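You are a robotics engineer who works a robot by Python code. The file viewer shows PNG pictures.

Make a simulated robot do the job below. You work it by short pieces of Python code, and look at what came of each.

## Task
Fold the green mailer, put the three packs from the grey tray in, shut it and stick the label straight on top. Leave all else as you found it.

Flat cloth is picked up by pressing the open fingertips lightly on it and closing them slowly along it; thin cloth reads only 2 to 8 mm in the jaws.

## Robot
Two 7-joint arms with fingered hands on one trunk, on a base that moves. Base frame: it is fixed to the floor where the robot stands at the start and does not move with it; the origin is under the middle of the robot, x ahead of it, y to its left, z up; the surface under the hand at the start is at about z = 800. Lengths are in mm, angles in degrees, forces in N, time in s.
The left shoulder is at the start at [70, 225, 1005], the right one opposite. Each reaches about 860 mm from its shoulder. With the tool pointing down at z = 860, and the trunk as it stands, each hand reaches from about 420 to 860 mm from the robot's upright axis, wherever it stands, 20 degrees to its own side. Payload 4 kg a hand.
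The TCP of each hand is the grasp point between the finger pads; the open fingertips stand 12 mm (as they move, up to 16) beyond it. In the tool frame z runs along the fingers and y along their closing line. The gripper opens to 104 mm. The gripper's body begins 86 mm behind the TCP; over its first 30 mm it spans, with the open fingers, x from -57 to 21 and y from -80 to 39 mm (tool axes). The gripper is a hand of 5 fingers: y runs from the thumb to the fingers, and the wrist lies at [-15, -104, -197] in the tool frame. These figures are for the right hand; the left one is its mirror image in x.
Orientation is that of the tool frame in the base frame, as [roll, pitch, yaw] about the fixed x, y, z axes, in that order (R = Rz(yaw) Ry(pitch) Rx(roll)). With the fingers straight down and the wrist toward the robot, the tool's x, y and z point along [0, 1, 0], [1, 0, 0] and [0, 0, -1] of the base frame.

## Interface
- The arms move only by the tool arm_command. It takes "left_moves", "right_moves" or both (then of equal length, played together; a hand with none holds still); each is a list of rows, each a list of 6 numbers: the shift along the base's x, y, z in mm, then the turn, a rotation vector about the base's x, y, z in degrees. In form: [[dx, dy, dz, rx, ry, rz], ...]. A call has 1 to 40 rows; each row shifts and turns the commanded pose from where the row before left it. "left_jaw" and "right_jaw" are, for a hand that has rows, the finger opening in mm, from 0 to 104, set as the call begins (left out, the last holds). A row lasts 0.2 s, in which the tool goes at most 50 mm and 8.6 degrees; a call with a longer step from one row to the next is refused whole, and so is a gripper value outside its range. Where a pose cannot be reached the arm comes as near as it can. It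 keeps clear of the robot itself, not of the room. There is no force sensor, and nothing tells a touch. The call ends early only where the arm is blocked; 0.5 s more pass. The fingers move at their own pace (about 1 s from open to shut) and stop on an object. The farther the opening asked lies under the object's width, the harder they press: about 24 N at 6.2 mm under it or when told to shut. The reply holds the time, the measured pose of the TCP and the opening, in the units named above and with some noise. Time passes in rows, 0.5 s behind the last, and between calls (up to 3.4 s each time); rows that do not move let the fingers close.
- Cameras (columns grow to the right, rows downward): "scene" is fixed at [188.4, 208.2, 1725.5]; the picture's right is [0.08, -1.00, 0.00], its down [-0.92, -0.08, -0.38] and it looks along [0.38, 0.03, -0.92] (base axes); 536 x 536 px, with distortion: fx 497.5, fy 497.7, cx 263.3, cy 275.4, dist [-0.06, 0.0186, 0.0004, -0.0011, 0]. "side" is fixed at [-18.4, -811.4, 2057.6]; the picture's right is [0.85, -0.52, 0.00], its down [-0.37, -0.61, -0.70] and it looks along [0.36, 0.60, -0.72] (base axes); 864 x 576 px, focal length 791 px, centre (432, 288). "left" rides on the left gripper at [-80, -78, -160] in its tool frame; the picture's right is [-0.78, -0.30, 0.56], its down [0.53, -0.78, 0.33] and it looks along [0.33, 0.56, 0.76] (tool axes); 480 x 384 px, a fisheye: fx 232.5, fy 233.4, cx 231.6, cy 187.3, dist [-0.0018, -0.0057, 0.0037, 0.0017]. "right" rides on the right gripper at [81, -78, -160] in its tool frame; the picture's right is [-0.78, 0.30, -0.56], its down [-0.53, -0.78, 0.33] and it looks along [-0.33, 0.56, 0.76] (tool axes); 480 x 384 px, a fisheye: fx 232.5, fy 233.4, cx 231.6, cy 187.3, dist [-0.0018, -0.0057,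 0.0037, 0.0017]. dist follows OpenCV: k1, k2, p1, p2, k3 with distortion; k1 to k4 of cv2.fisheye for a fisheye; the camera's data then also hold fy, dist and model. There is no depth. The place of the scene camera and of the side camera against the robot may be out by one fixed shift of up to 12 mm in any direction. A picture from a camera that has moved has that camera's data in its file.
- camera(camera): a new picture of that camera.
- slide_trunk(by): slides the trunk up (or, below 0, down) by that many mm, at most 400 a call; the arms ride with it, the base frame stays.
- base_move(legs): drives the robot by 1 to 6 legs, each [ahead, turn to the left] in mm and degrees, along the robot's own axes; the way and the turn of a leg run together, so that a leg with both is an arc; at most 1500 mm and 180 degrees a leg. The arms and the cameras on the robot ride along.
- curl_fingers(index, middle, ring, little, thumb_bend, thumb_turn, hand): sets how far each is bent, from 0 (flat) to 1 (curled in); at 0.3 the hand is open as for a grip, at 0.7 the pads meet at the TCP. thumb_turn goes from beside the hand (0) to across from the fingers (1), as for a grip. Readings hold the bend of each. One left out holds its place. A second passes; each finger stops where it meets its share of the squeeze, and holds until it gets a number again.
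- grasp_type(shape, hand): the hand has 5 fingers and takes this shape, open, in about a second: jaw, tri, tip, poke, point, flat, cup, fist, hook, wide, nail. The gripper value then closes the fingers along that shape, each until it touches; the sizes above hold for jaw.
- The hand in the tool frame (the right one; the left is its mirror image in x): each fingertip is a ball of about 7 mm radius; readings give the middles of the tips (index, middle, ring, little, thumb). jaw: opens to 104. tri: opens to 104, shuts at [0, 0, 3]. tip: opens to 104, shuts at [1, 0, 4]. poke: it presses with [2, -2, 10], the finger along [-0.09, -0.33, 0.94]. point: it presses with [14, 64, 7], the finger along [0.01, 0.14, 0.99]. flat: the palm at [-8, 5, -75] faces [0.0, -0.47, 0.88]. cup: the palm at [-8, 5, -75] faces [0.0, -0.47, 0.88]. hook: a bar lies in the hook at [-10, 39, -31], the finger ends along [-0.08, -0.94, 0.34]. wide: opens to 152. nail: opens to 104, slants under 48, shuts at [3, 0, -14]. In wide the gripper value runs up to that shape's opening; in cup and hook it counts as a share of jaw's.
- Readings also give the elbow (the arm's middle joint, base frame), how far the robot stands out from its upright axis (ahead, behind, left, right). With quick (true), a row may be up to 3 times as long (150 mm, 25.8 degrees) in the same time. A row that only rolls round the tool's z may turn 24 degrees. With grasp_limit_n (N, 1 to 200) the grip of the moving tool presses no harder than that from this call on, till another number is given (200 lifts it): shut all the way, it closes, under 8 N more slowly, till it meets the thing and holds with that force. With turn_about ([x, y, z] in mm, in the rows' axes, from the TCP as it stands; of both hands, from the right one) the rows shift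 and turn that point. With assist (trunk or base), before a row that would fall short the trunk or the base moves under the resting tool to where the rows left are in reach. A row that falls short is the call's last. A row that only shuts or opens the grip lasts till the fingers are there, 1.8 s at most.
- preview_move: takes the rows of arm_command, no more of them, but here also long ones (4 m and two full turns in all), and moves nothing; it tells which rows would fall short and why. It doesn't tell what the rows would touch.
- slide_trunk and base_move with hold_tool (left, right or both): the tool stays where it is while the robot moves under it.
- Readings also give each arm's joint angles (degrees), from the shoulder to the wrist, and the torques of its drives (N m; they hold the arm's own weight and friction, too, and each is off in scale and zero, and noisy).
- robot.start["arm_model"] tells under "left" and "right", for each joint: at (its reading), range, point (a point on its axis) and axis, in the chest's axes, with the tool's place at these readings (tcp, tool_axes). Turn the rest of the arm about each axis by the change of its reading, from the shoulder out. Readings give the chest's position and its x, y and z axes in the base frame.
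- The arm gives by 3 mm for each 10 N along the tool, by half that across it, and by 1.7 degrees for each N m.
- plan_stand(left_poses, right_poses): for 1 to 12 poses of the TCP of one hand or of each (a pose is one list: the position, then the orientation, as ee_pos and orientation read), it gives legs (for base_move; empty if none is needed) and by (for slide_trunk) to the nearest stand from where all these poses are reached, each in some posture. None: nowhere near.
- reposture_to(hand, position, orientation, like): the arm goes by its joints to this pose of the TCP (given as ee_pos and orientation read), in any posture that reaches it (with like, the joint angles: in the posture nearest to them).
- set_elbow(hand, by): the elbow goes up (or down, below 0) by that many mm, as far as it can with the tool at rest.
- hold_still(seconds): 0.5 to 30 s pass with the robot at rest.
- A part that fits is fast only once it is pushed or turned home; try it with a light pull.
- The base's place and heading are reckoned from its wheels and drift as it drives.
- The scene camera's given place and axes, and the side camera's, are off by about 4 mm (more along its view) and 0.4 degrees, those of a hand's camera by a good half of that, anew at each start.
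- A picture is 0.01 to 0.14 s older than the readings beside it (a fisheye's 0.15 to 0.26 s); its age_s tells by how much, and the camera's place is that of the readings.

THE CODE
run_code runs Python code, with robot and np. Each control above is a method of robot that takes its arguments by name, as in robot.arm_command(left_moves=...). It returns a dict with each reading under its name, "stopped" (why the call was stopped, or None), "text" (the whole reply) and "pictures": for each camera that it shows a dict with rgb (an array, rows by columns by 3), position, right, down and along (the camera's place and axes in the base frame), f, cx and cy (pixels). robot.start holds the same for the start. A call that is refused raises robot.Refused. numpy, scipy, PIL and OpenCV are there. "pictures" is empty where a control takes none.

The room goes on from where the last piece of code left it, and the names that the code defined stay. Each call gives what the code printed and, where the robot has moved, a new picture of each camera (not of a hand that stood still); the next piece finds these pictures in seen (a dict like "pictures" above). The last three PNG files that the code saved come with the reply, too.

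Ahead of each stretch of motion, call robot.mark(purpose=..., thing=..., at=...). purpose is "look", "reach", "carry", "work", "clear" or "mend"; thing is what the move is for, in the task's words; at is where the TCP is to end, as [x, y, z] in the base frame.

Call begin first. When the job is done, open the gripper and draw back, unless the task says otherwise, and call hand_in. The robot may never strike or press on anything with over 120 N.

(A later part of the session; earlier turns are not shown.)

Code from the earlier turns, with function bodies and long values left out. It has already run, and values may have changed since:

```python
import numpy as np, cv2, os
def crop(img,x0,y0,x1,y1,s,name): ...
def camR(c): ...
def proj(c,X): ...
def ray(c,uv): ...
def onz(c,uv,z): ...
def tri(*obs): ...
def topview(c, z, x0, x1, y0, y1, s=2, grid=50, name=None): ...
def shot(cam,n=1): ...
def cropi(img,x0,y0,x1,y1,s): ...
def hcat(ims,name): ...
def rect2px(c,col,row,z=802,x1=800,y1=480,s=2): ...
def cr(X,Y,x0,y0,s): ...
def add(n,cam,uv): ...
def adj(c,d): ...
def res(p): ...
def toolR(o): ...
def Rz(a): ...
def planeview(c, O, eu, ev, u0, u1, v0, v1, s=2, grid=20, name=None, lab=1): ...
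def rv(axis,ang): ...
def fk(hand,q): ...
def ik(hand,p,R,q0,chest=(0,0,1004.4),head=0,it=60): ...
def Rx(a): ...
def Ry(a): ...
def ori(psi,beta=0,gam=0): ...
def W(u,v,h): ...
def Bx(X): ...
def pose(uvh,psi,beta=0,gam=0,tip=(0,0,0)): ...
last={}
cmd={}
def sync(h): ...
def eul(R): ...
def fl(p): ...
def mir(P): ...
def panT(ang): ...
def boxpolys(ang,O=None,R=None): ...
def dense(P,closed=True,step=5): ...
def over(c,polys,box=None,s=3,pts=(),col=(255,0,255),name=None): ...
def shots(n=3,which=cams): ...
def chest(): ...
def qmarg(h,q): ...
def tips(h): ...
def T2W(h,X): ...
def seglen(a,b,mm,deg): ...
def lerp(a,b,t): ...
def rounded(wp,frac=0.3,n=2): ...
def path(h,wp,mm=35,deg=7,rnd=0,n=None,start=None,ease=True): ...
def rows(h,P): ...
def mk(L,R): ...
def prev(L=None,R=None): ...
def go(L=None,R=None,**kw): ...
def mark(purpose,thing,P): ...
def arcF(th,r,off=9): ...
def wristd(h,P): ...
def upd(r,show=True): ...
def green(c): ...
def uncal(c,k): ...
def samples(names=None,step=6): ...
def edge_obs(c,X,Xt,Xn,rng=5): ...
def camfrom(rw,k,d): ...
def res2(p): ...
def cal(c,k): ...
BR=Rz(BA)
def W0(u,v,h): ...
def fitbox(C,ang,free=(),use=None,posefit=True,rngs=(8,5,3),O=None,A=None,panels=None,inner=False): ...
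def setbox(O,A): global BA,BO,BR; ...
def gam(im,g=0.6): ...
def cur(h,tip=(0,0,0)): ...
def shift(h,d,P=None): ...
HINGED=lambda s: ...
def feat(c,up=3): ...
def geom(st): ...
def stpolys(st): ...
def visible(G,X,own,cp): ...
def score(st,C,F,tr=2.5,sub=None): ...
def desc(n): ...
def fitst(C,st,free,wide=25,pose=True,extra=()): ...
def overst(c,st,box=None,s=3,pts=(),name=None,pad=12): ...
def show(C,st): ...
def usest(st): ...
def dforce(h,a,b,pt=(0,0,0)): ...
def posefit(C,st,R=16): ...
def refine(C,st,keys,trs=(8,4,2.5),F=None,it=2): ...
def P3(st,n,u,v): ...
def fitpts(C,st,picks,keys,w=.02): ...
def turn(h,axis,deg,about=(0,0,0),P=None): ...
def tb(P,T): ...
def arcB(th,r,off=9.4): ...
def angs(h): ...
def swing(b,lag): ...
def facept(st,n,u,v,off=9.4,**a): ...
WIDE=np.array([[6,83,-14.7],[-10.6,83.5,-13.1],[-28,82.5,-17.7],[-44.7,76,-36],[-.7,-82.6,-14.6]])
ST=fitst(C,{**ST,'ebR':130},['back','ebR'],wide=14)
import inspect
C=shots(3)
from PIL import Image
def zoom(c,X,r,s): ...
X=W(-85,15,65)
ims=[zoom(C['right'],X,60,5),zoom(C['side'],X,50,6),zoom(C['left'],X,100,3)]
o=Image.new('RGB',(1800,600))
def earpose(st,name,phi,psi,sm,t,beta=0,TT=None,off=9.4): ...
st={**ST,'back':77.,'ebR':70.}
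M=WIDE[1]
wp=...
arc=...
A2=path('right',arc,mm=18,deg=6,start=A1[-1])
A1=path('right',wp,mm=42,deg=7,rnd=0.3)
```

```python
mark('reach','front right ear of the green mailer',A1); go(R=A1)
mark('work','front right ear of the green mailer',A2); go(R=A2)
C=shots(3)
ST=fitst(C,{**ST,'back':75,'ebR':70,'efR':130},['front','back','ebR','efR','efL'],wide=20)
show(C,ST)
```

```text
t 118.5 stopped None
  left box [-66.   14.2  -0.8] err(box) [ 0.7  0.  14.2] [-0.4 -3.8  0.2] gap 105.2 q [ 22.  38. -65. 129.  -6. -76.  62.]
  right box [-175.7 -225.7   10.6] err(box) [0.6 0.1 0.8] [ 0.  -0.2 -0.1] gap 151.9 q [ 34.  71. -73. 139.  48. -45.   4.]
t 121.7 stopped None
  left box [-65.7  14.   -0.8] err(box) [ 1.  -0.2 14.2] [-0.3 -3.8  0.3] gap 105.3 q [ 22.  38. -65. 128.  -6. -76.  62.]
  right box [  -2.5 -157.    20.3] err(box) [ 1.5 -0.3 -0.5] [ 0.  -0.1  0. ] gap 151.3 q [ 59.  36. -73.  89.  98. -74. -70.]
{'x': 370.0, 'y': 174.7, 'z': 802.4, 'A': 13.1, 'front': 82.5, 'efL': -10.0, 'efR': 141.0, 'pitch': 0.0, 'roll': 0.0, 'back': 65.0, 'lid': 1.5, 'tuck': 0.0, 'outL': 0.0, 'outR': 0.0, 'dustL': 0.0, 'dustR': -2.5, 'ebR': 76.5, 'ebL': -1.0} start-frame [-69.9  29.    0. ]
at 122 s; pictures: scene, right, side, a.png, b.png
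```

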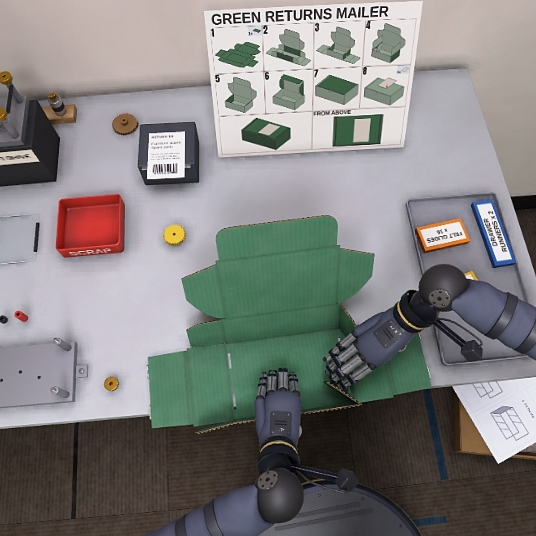

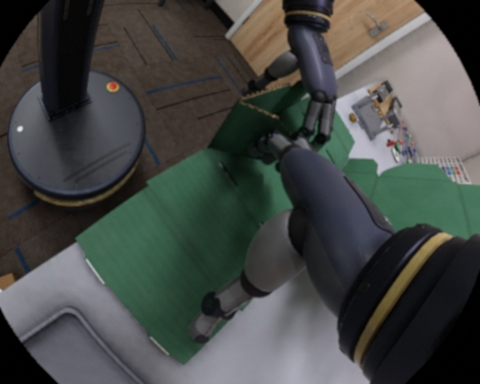

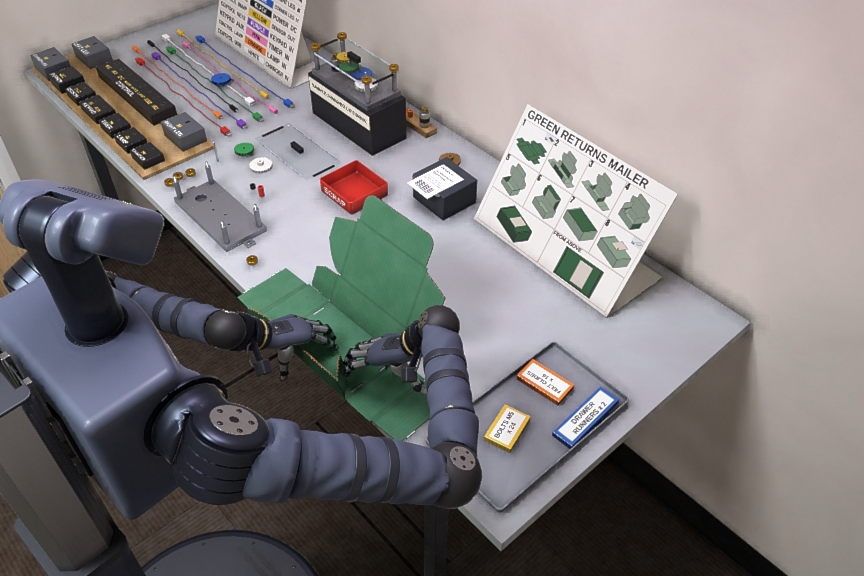

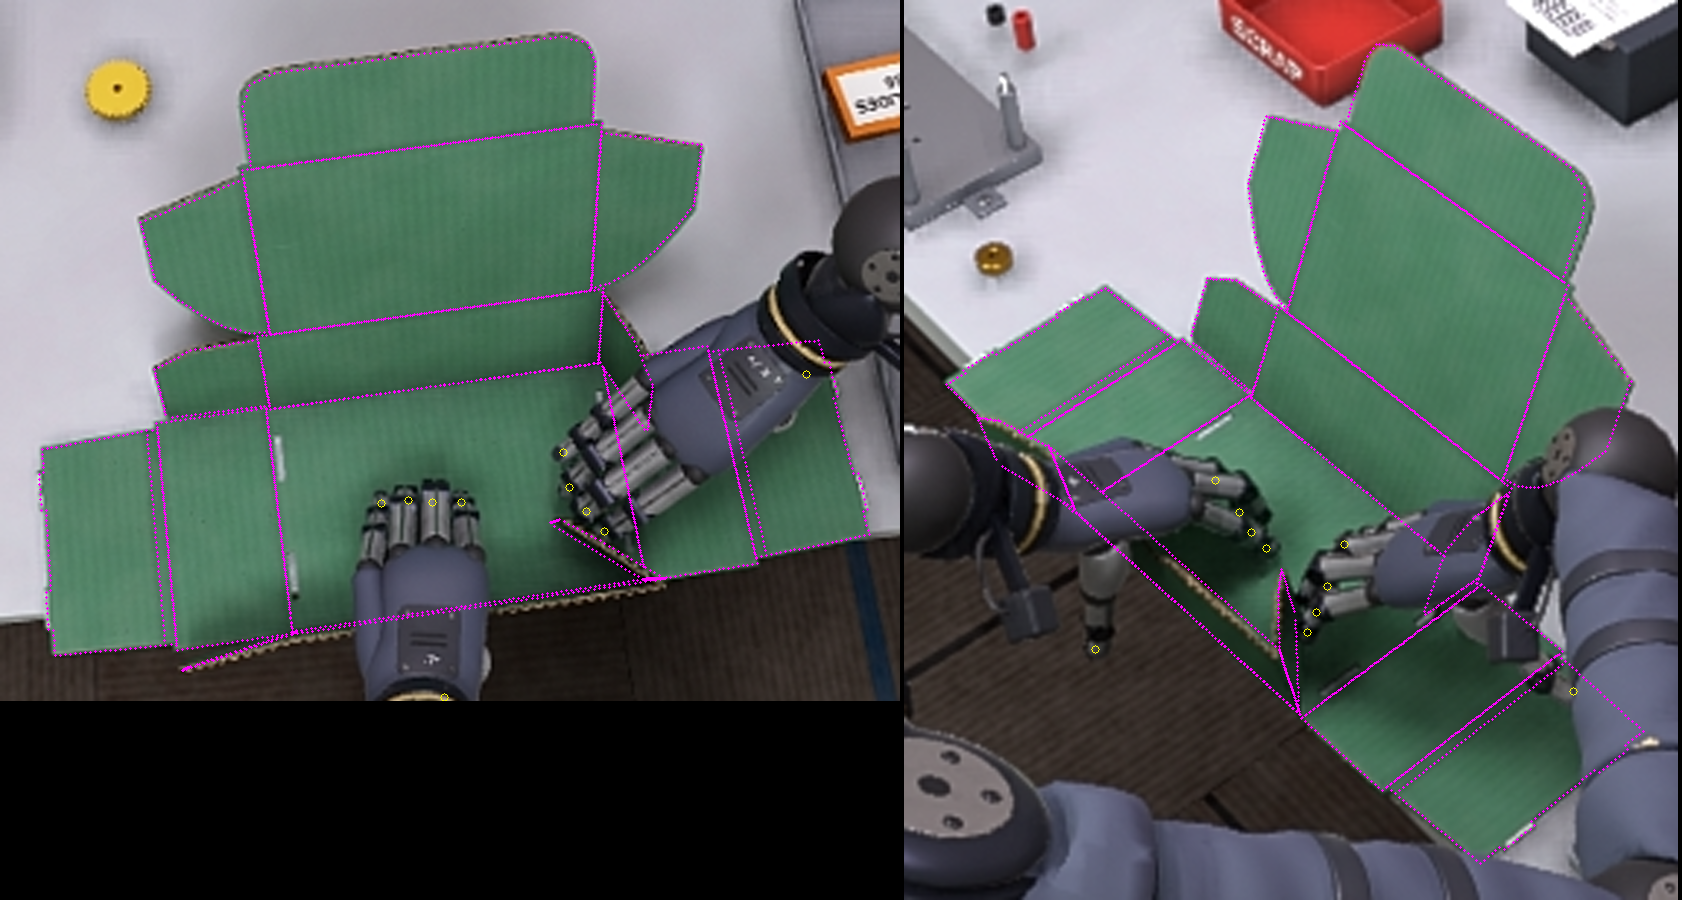

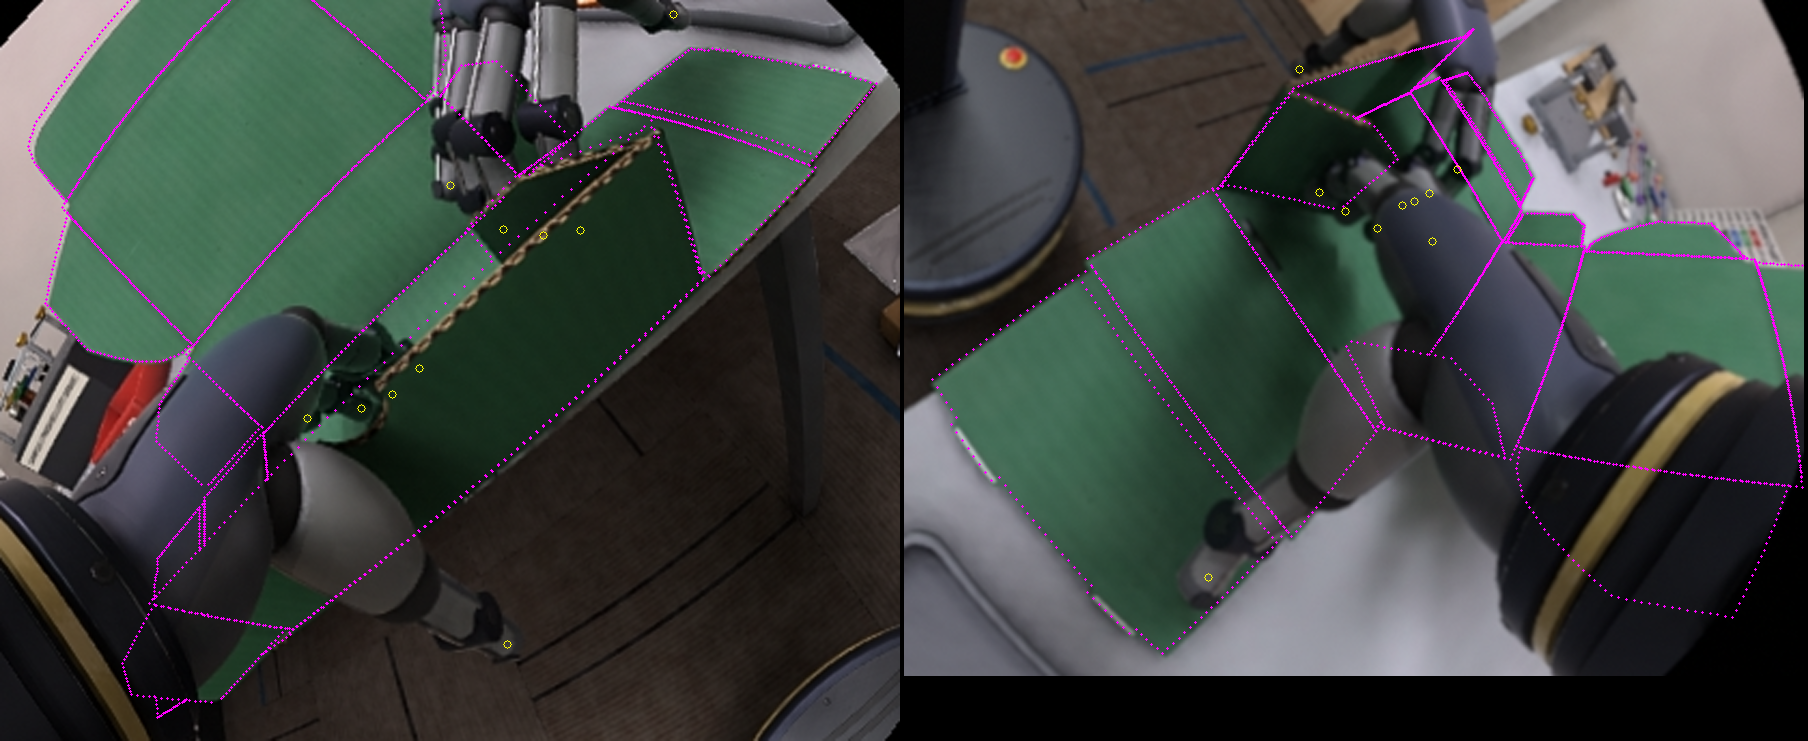

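```python
usest(ST)
st={**ST,'ebR':80.}
def pinchpose(back,gam):
    p=facept(st,'ebR',71+40,-(109+53),0,back=back); return pose(p,100,0,gam)
# sign of gamma
for g in (-10,10):
    P=pose((0,0,0),100,0,g); print(g,tb(P,[(-15,-104,-197)]))
JAWC=np.array([[6,7,4],[-11,7,4],[-27,8,0],[-42,10,-12],[0,-8,3],[-58,20,-80],[-60,-104,-197]])
for b,g in [(65,10),(65,-10),(87,8),(87,-8)]:
    print(b,g,tb(pinchpose(b,g),JAWC).astype(int).tolist())
for ps,be in [(8,27),(20,27),(0,27)]:
    print(ps,be,tb(pose((0,0,0),ps,be,0,WIDE[1]),WIDE).astype(int).tolist())
n=np.array([np.cos(np.radians(10.6)),np.sin(np.radians(10.6))])
for v in (-150,-170,-190,150,170): print(v,(343.7-n@W(0,v,0)[:2])/(n@BR[:2,0]))
```

```text
-10 [[  -1. -106.  197.]]
10 [[ 66. -94. 191.]]
65 10 [[33, -112, 55], [49, -110, 52], [65, -106, 54], [82, -101, 63], [41, -126, 55], [107, -86, 127], [151, -204, 242]]
65 -10 [[34, -112, 53], [51, -109, 56], [65, -106, 63], [78, -102, 77], [43, -126, 55], [80, -91, 147], [83, -216, 263]]
87 8 [[13, -112, 40], [30, -110, 37], [46, -106, 39], [62, -101, 49], [22, -126, 40], [85, -87, 114], [125, -206, 229]]
87 -8 [[14, -112, 38], [31, -109, 40], [46, -106, 46], [59, -101, 60], [23, -126, 40], [63, -90, 130], [71, -215, 246]]
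8 27 [[-3, 16, 1], [0, 0, 0], [-1, -18, 4], [-12, -36, 17], [-149, -11, -74]]
20 27 [[-7, 15, 1], [0, 0, 0], [3, -17, 4], [-4, -38, 17], [-143, -42, -74]]
0 27 [[-1, 17, 1], [0, 0, 0], [-3, -17, 4], [-17, -34, 17], [-149, 10, -74]]
-150 -58.780031872405125
-170 -59.664723580423306
-190 -60.54941528844137
150 -45.50965625213349
170 -44.62496454411537
at 122 s; pictures: none, as the robot has not moved
```

```python
P0=pinchpose(65,4)
B1=path('right',[pose((16,-143,45),108,-1,2),P0],mm=28,deg=6,rnd=0.3,n=4)
B2=path('right',[pinchpose(76,-3),pinchpose(88,-10)],start=P0,n=4)
r=prev(R=B1+B2)
if 'short' not in r['text']:
    mark('reach','back right ear of the green mailer',B1); go(R=B1,right_jaw=0,grasp_limit_n=10)
    if last['right_finger_gap']>8: upd(robot.hold_still(seconds=0.5))
    mark('work','back wall of the green mailer',B2); go(R=B2)
    C=shots(3)
    ST=fitst(C,{**ST,'back':85,'ebR':80,'efR':76},['front','back','ebR','efR','efL'],wide=20)
    show(C,ST)
```

```text
PREVIEW: every row is in reach
right fingertips at the last pose, as now bent (base frame): [[376.0, 136.0, 857.0], [392.0, 144.0, 859.0], [406.0, 151.0, 866.0], [421.0, 151.0, 890.0], [447.0, -14.0, 860.0]]
t 123.1 stopped None
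  left box [-65.   13.7  -0.8] err(box) [ 0.9 -0.2 14.2] [-0.4 -3.8  0.2] gap 105.3 q [ 22.  38. -65. 128.  -7. -76.  62.]
  right box [  41.1 -117.3   57. ] err(box) [ 0.5  0.9 -1.3] [-0.1 -0.1  0.1] gap 117.8 q [ 64.  30. -72.  81.  99. -71. -54.]
t 123.7 stopped None
  left box [-65.   13.7  -0.8] err(box) [ 0.9 -0.2 14.2] [-0.4 -3.8  0.2] gap 105.3 q [ 22.  38. -65. 128.  -7. -76.  62.]
  right box [  41.1 -117.4   57. ] err(box) [ 0.5  0.8 -1.3] [ 0.  -0.1  0.2] gap 98.4 q [ 64.  30. -72.  81.  99. -71. -54.]
t 125.1 stopped None
  left box [-65.   13.8  -0.7] err(box) [ 0.8 -0.1 14.3] [-0.4 -3.8  0.2] gap 105.4 q [ 22.  38. -65. 128.  -7. -76.  62.]
  right box [  21.1 -118.4   40.3] err(box) [ 0.8 -0.2 -1.5] [-0.1 -0.1  0. ] gap 55.8 q [ 58.  38. -72.  98.  86. -58. -51.]
{'x': 370.3, 'y': 174.7, 'z': 802.4, 'A': 13.2, 'front': 82.0, 'efL': -10.0, 'efR': 71.5, 'pitch': 0.0, 'roll': 0.0, 'back': 65.0, 'lid': 1.5, 'tuck': 0.0, 'outL': 0.0, 'outR': 0.0, 'dustL': 0.0, 'dustR': -2.5, 'ebR': 97.5, 'ebL': -1.0} start-frame [-69.6  28.9   0. ]
at 126 s; pictures: scene, right, side, a.png, b.png
```

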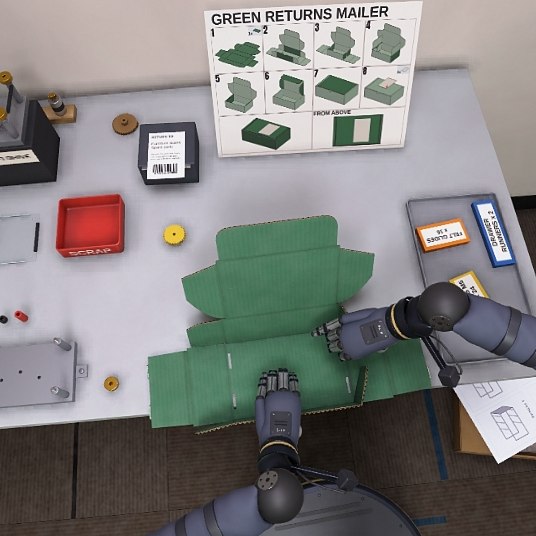

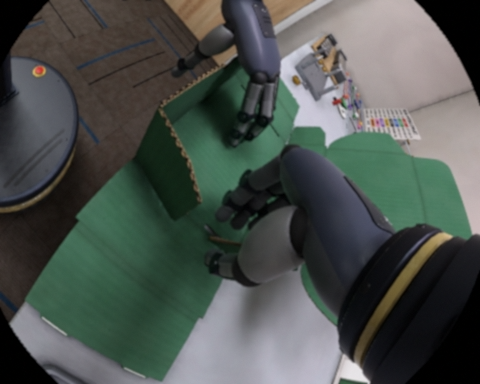

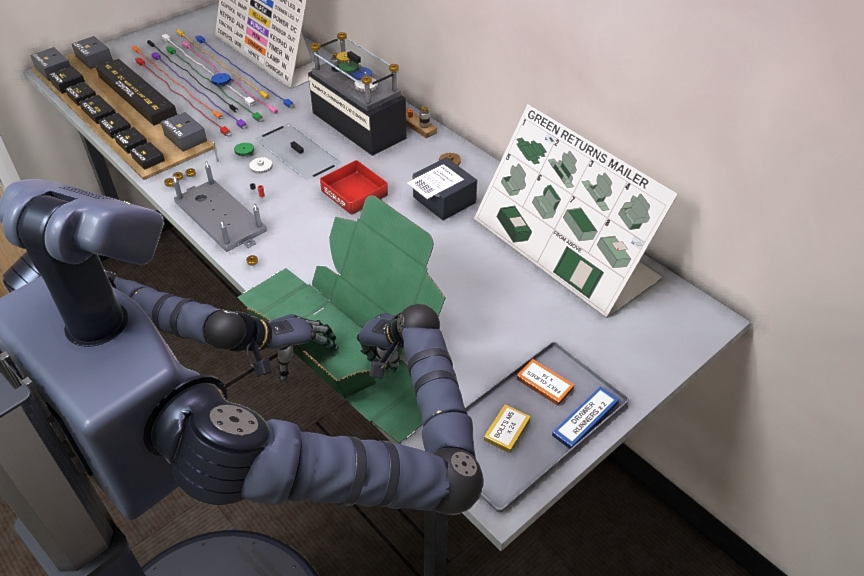

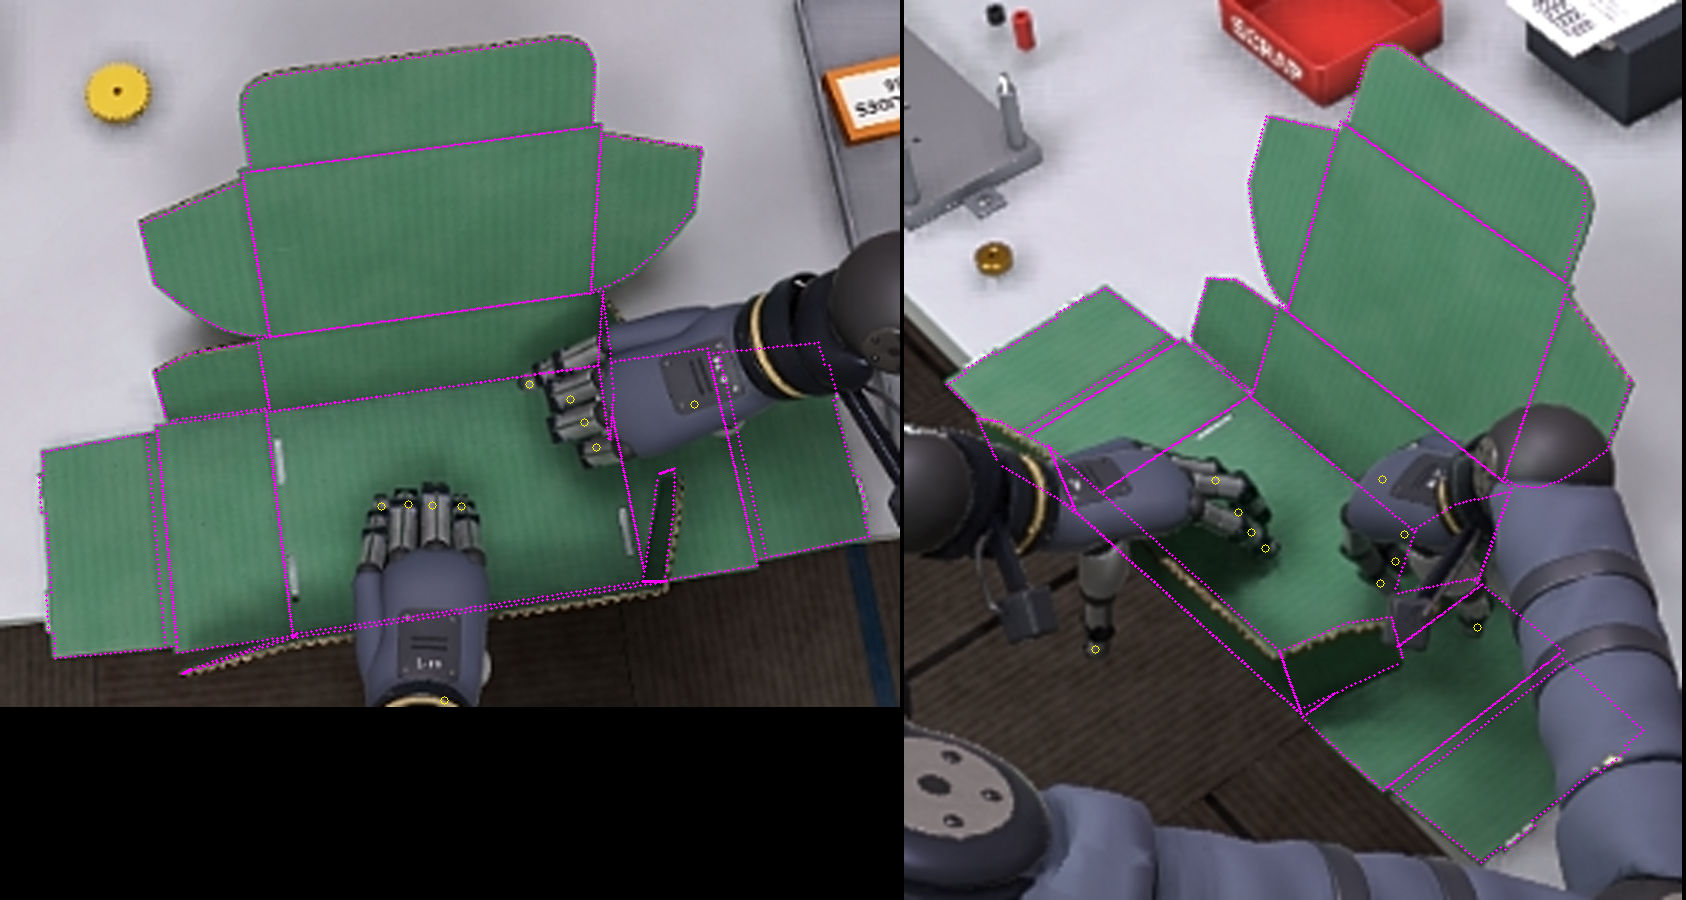

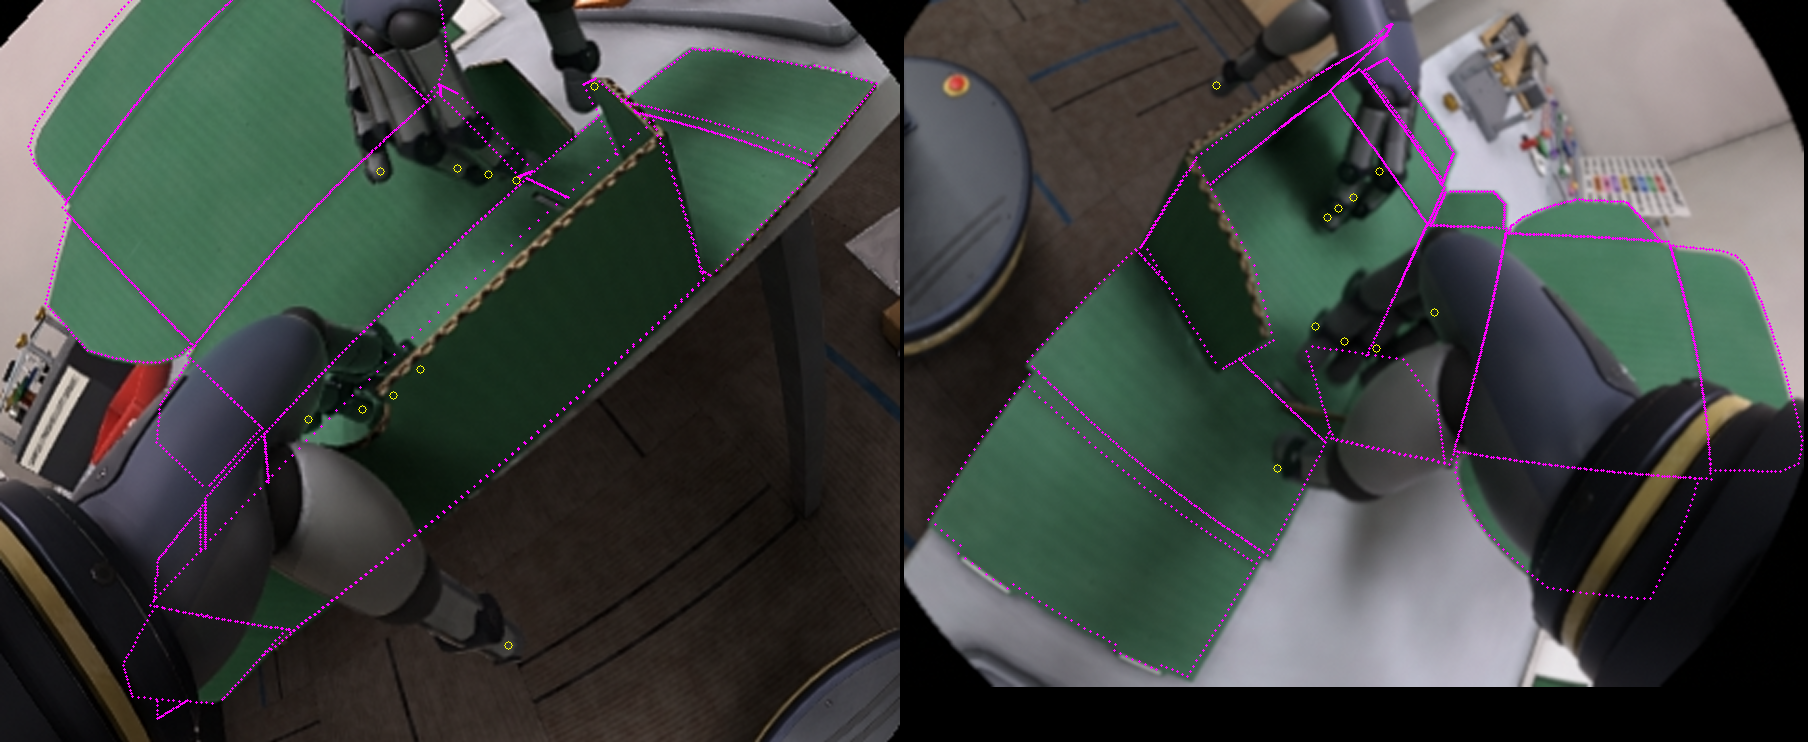

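```python
r=robot.camera(camera='right'); upd(r)
print([Bx(t).round(0) for t in tips('right')])
C=shots(3)
show(C,{**ST,'ebR':80})
```

```text
t None stopped None
  left box [-65.   13.8  -0.7] err(box) [ 0.8 -0.1 14.3] [-0.4 -3.8  0.2] gap 105.4 q [ 22.  38. -65. 128.  -7. -76.  62.]
  right box [  21.1 -118.4   40.3] err(box) [ 0.8 -0.2 -1.5] [-0.1 -0.1  0. ] gap 55.8 q [ 58.  38. -72.  98.  86. -58. -51.]
[array([ 10., -91.,  35.]), array([ 26., -86.,  39.]), array([ 41., -79.,  45.]), array([ 48., -52.,  68.]), array([  28., -157.,   38.])]
at 128 s; pictures: a.png, b.png
```

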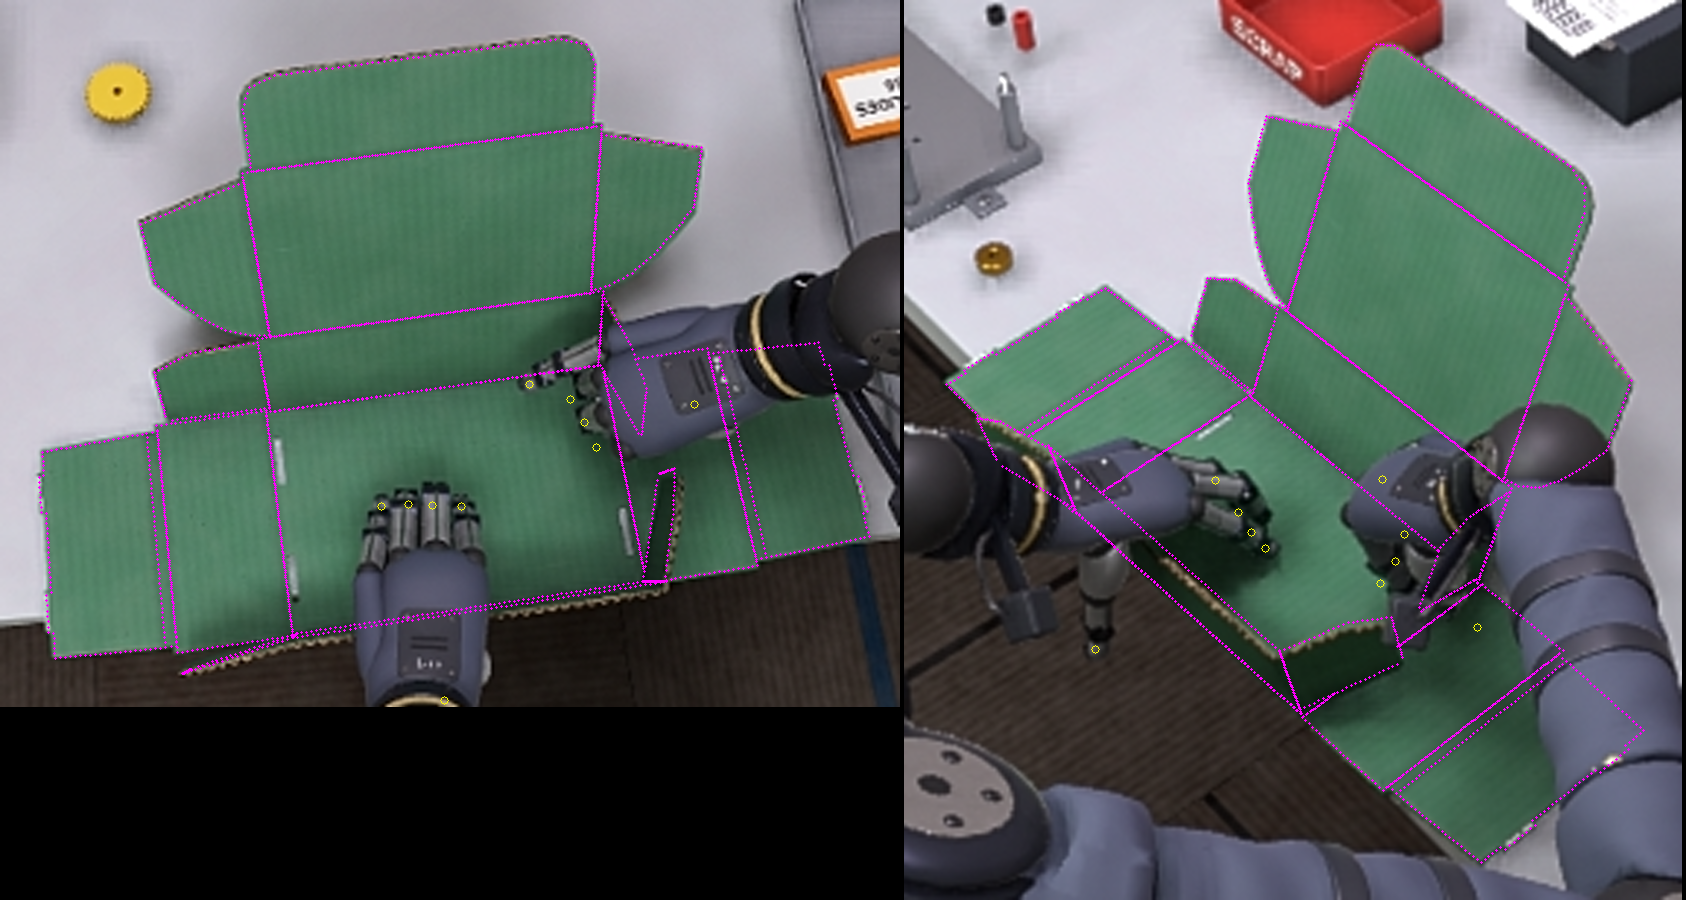

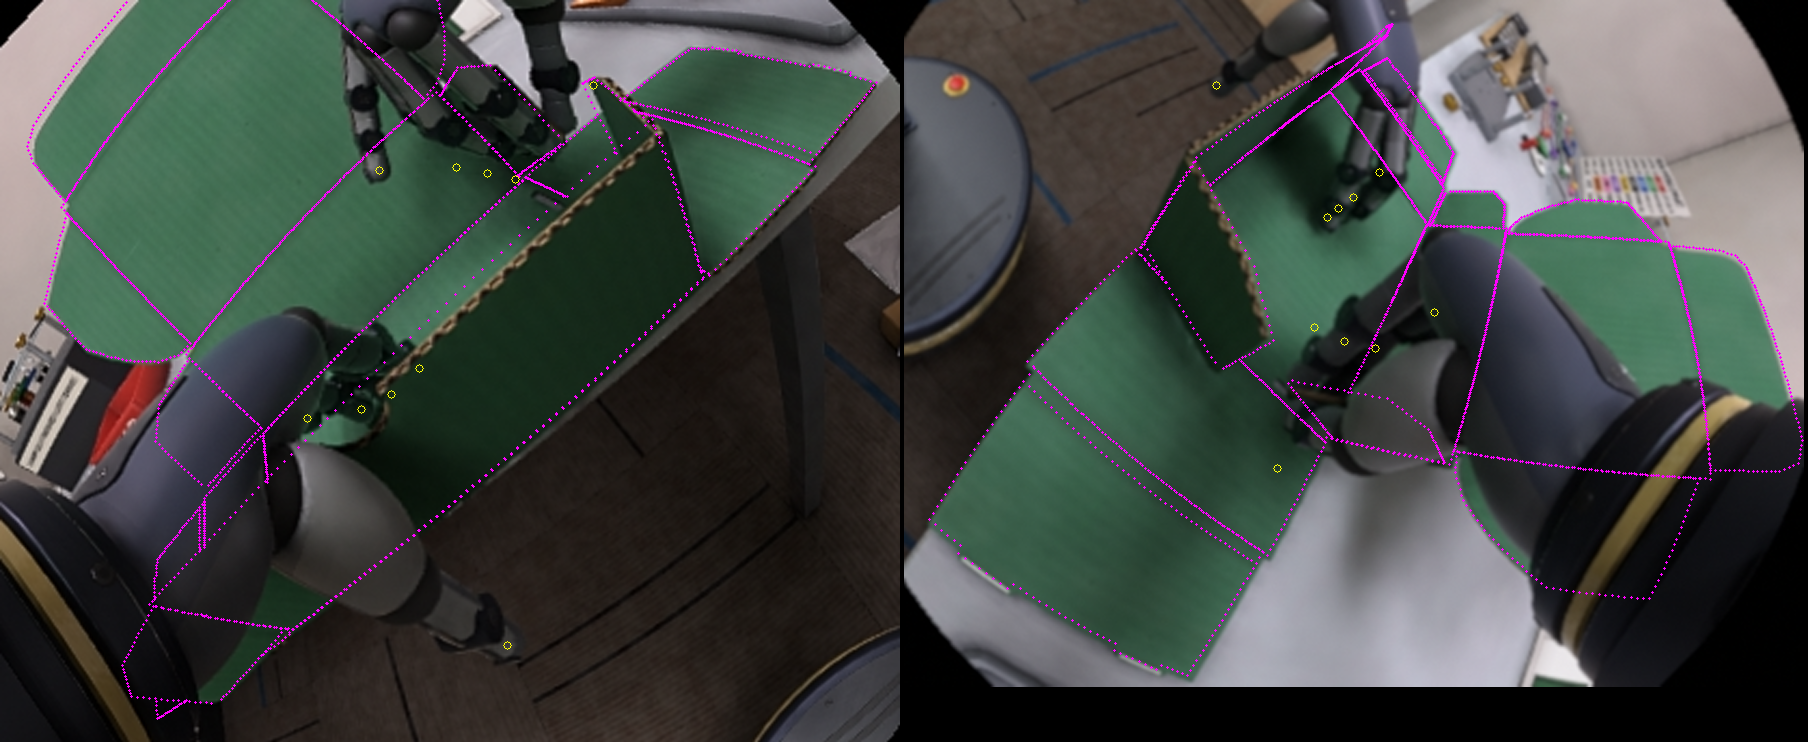

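```python
c0=cur('right')
def swing(a,g):
    d=c0-np.array([71,0,-1.2]);ca,sa=np.cos(np.radians(a)),np.sin(np.radians(a))
    return pose((71+d[0]*ca-d[2]*sa,c0[1]+1,-1.2+d[0]*sa+d[2]*ca),100,0,g)
B3=path('right',[swing(11,-13),swing(22,-16)],n=3,ease=False)
mark('work','back wall of the green mailer',B3); go(R=B3)
print([Bx(t).round(0) for t in tips('right')])
C=shots(3)
ST=fitst(C,{**ST,'back':85,'ebR':80,'efR':72},['front','back','efR','efL'],wide=20)
show(C,ST)
```

```text
t 128.6 stopped None
  left box [-65.5  13.7  -0.6] err(box) [ 0.4 -0.2 14.4] [-0.5 -3.9  0.2] gap 105.4 q [ 22.  38. -65. 129.  -7. -76.  62.]
  right box [   8.5 -117.1   20.1] err(box) [0.7 0.1 0.4] [-0.2 -0.4  0.1] gap 0.0 q [ 55.  40. -75. 104.  77. -50. -49.]
[array([   4., -117.,   14.]), array([  19., -113.,   19.]), array([  34., -111.,   28.]), array([ 32., -51.,  52.]), array([  12., -129.,   18.])]
{'x': 369.9, 'y': 174.8, 'z': 802.4, 'A': 12.9, 'front': 81.0, 'efL': -7.5, 'efR': 69.5, 'pitch': 0.0, 'roll': 0.0, 'back': 85.5, 'lid': 1.5, 'tuck': 0.0, 'outL': 0.0, 'outR': 0.0, 'dustL': 0.0, 'dustR': -2.5, 'ebR': 80.0, 'ebL': -1.0} start-frame [-70.   29.2   0. ]
at 129 s; pictures: scene, right, side, a.png, b.png
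```

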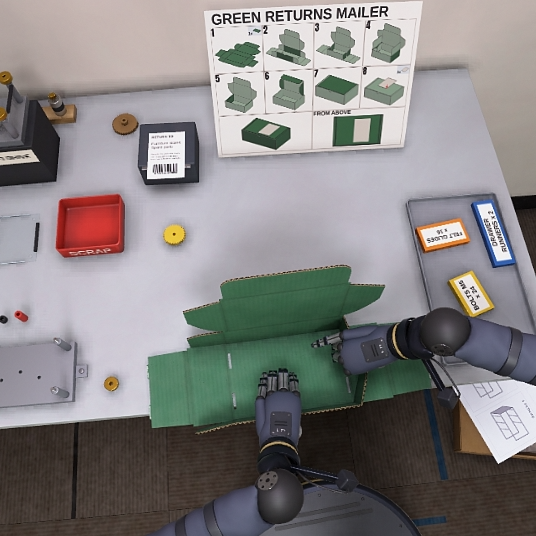

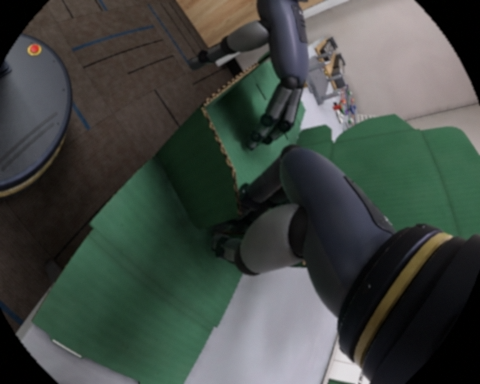

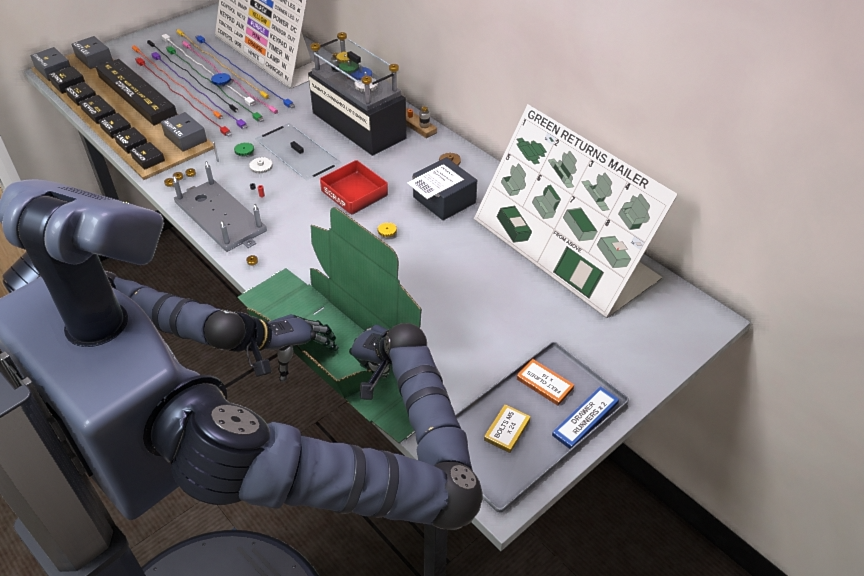

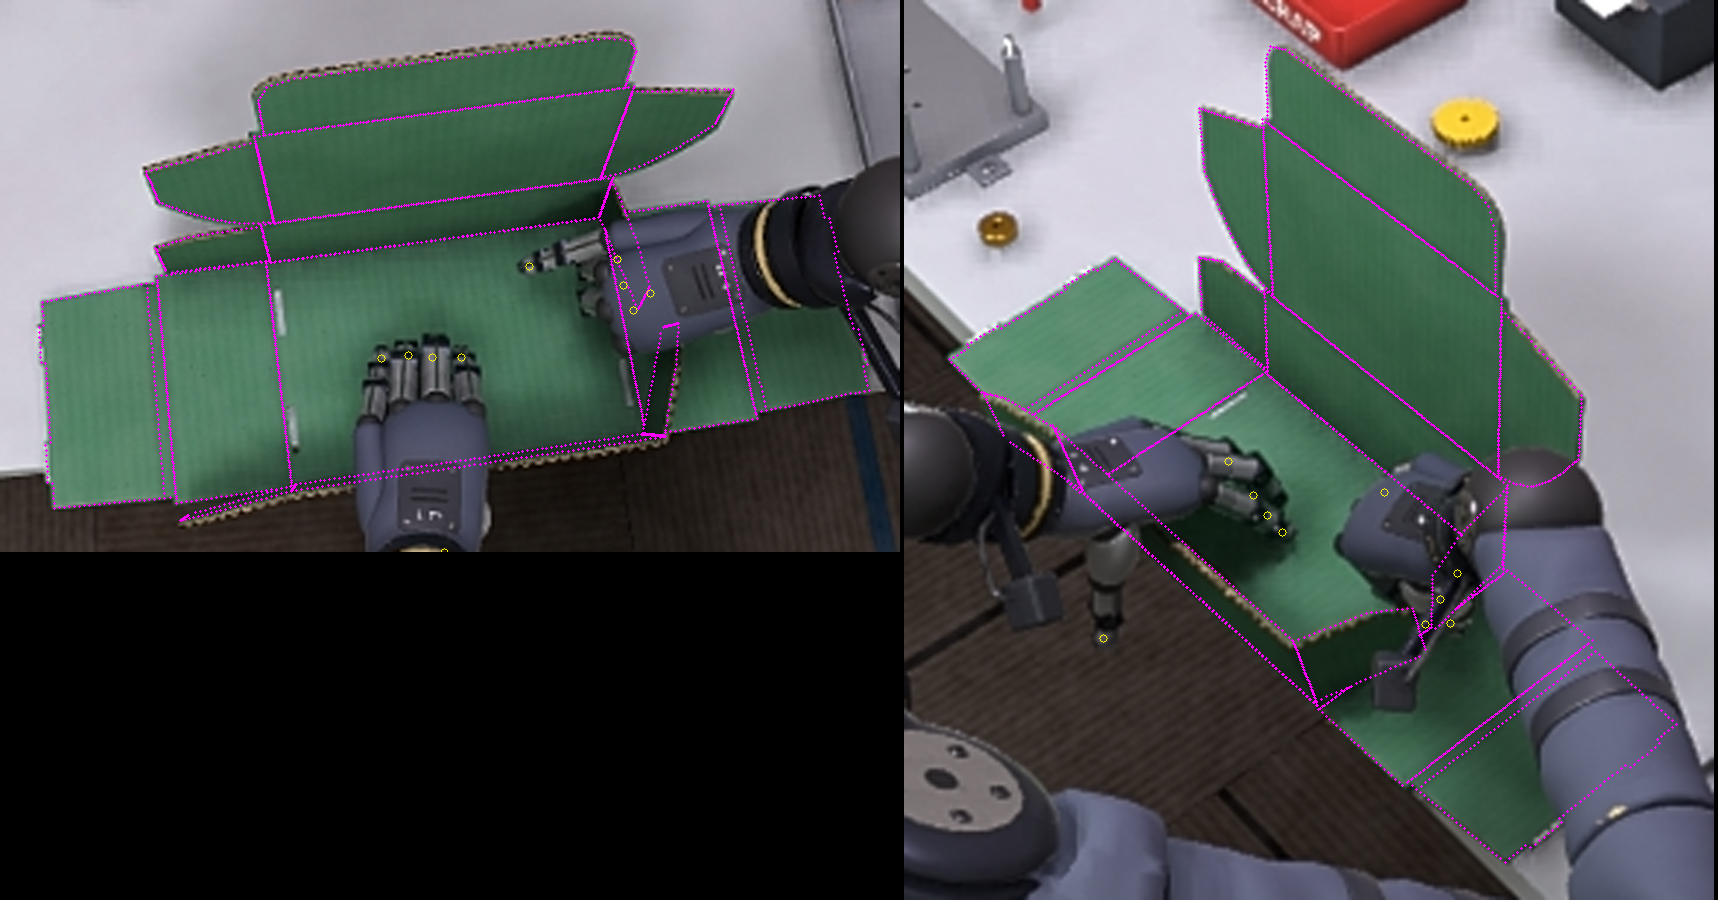

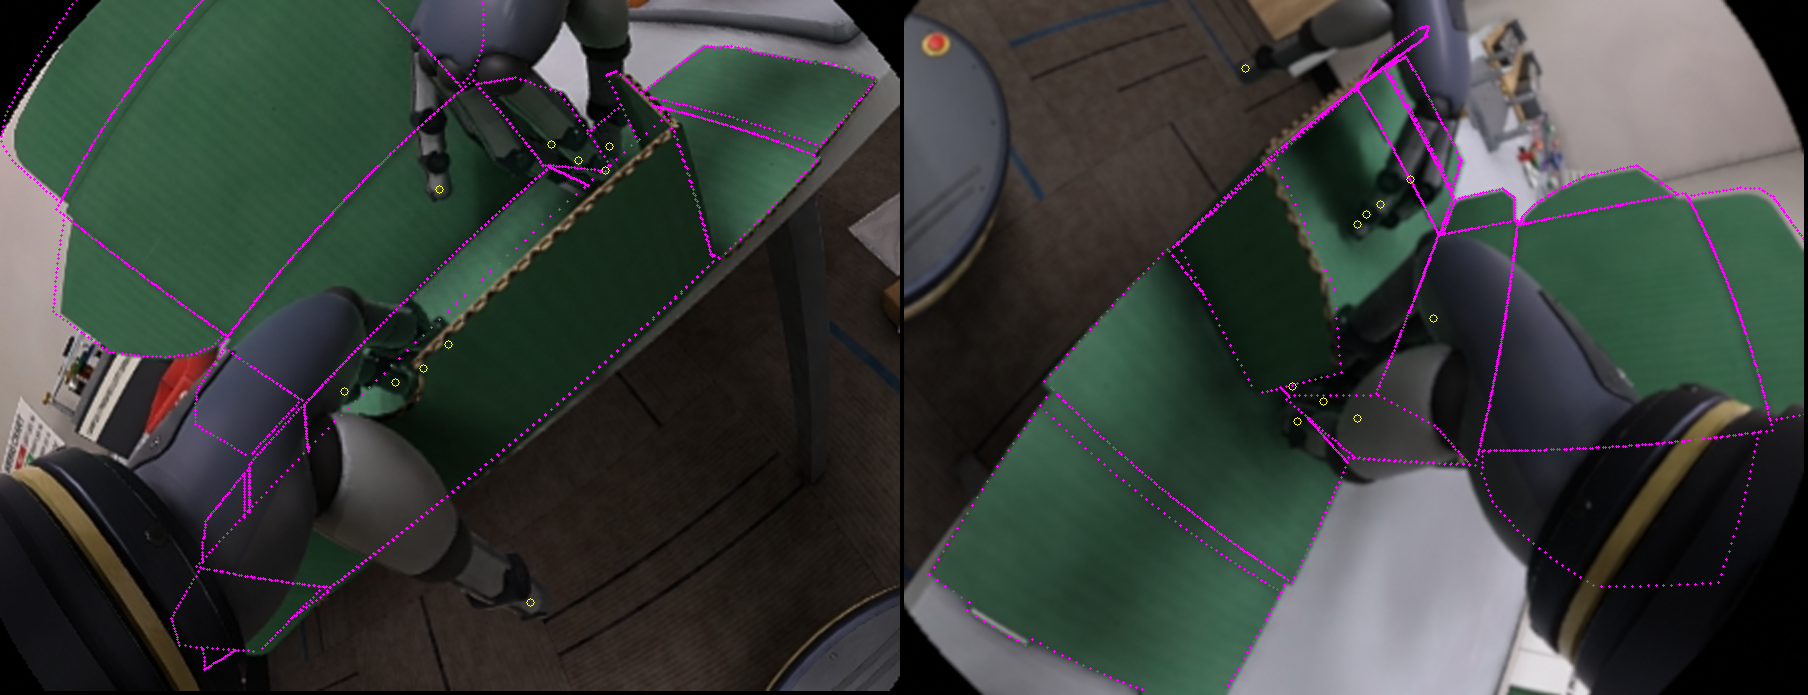

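```python
usest(ST)
wp=[pose((15,-121,48),100,0,-13),pose((18,-150,86),95,0,-5),pose((-15,-228,86),78,0,0),pose((-72,-186,60),50,10,0,M),pose((-100,-172,10),24,22,0,M),pose((-88,-166,-21),8,27,0,M),pose((-70,-166,-19),8,27,0,M)]
S2=[cmd['right']]+path('right',wp,mm=38,deg=7.8,rnd=0.25)
for P in S2: print(tb(P,WIDE).astype(int).tolist())
print(wristd('right',S2))
r=prev(R=S2)
if 'short' not in r['text']:
    mark('reach','right side wall of the green mailer',S2); go(R=S2,right_jaw=152,grasp_limit_n=200)
    C=shots(3)
    ST=fitst(C,{**ST,'back':78,'ebR':76,'efR':72},['front','back','efR','ebR','efL'],wide=15)
    show(C,ST)
```

```text
[[-16, -37, 32], [0, -34, 35], [15, -32, 44], [27, -37, 67], [20, -199, 34]]
[[-11, -40, 50], [5, -36, 52], [20, -35, 61], [33, -39, 83], [24, -202, 51]]
[[-2, -55, 81], [14, -52, 82], [31, -51, 90], [45, -56, 110], [26, -218, 82]]
[[1, -82, 98], [18, -81, 98], [35, -81, 104], [50, -87, 123], [13, -247, 98]]
[[-1, -113, 101], [16, -114, 100], [33, -117, 105], [48, -125, 124], [-9, -279, 100]]
[[-10, -135, 97], [6, -138, 96], [23, -143, 100], [37, -153, 119], [-39, -299, 94]]
[[-25, -149, 90], [-10, -154, 88], [6, -161, 93], [20, -174, 111], [-74, -308, 81]]
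[[-44, -159, 81], [-29, -165, 79], [-14, -174, 84], [-3, -189, 102], [-111, -310, 66]]
[[-62, -165, 71], [-48, -173, 69], [-34, -184, 74], [-25, -201, 91], [-146, -306, 49]]
[[-77, -168, 60], [-63, -178, 59], [-51, -191, 63], [-45, -209, 80], [-176, -297, 30]]
[[-87, -168, 48], [-75, -180, 47], [-65, -194, 51], [-61, -213, 68], [-200, -284, 10]]
[[-95, -165, 36], [-84, -178, 35], [-76, -193, 39], [-75, -213, 55], [-218, -266, -10]]
[[-100, -161, 23], [-90, -175, 22], [-84, -191, 26], [-86, -211, 41], [-231, -245, -32]]
[[-102, -157, 10], [-95, -172, 9], [-90, -189, 13], [-95, -209, 27], [-240, -224, -52]]
[[-99, -154, -4], [-93, -169, -5], [-91, -187, -1], [-100, -206, 13], [-242, -202, -72]]
[[-90, -150, -17], [-86, -167, -18], [-86, -184, -14], [-97, -203, -1], [-235, -181, -91]]
[[-73, -150, -18], [-70, -166, -19], [-71, -184, -15], [-82, -202, -2], [-219, -177, -93]]
[427. 429. 433. 425. 407. 380. 349. 316. 287. 267. 257. 258. 268. 286. 309. 337. 345.]
PREVIEW: every row is in reach
right fingertips at the last pose, as now bent (base frame): [[271.0, -10.0, 731.0], [278.0, -26.0, 731.0], [283.0, -43.0, 735.0], [327.0, -42.0, 780.0], [263.0, -21.0, 726.0]]
t 134.2 stopped None
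  left box [-64.7  13.1  -1.2] err(box) [ 1.2 -0.4 13.8] [-0.4 -3.6  0.2] gap 105.8 q [ 22.  38. -65. 128.  -6. -76.  62.]
  right box [-140.5 -166.6  -67.8] err(box) [-1.3 -1.6  0.8] [-0.1 -0.4 -0.1] gap 151.8 q [-13.  36. -58. 122. -57. -59.  81.]
{'x': 370.1, 'y': 174.8, 'z': 802.4, 'A': 13.4, 'front': 81.0, 'efL': -7.5, 'efR': 65.5, 'pitch': 0.0, 'roll': 0.0, 'back': 77.5, 'lid': 1.5, 'tuck': 0.0, 'outL': 0.0, 'outR': 0.0, 'dustL': 0.0, 'dustR': -2.5, 'ebR': 75.0, 'ebL': -1.0} start-frame [-69.7  29.1   0. ]
at 134 s; pictures: scene, right, side, a.png, b.png
```

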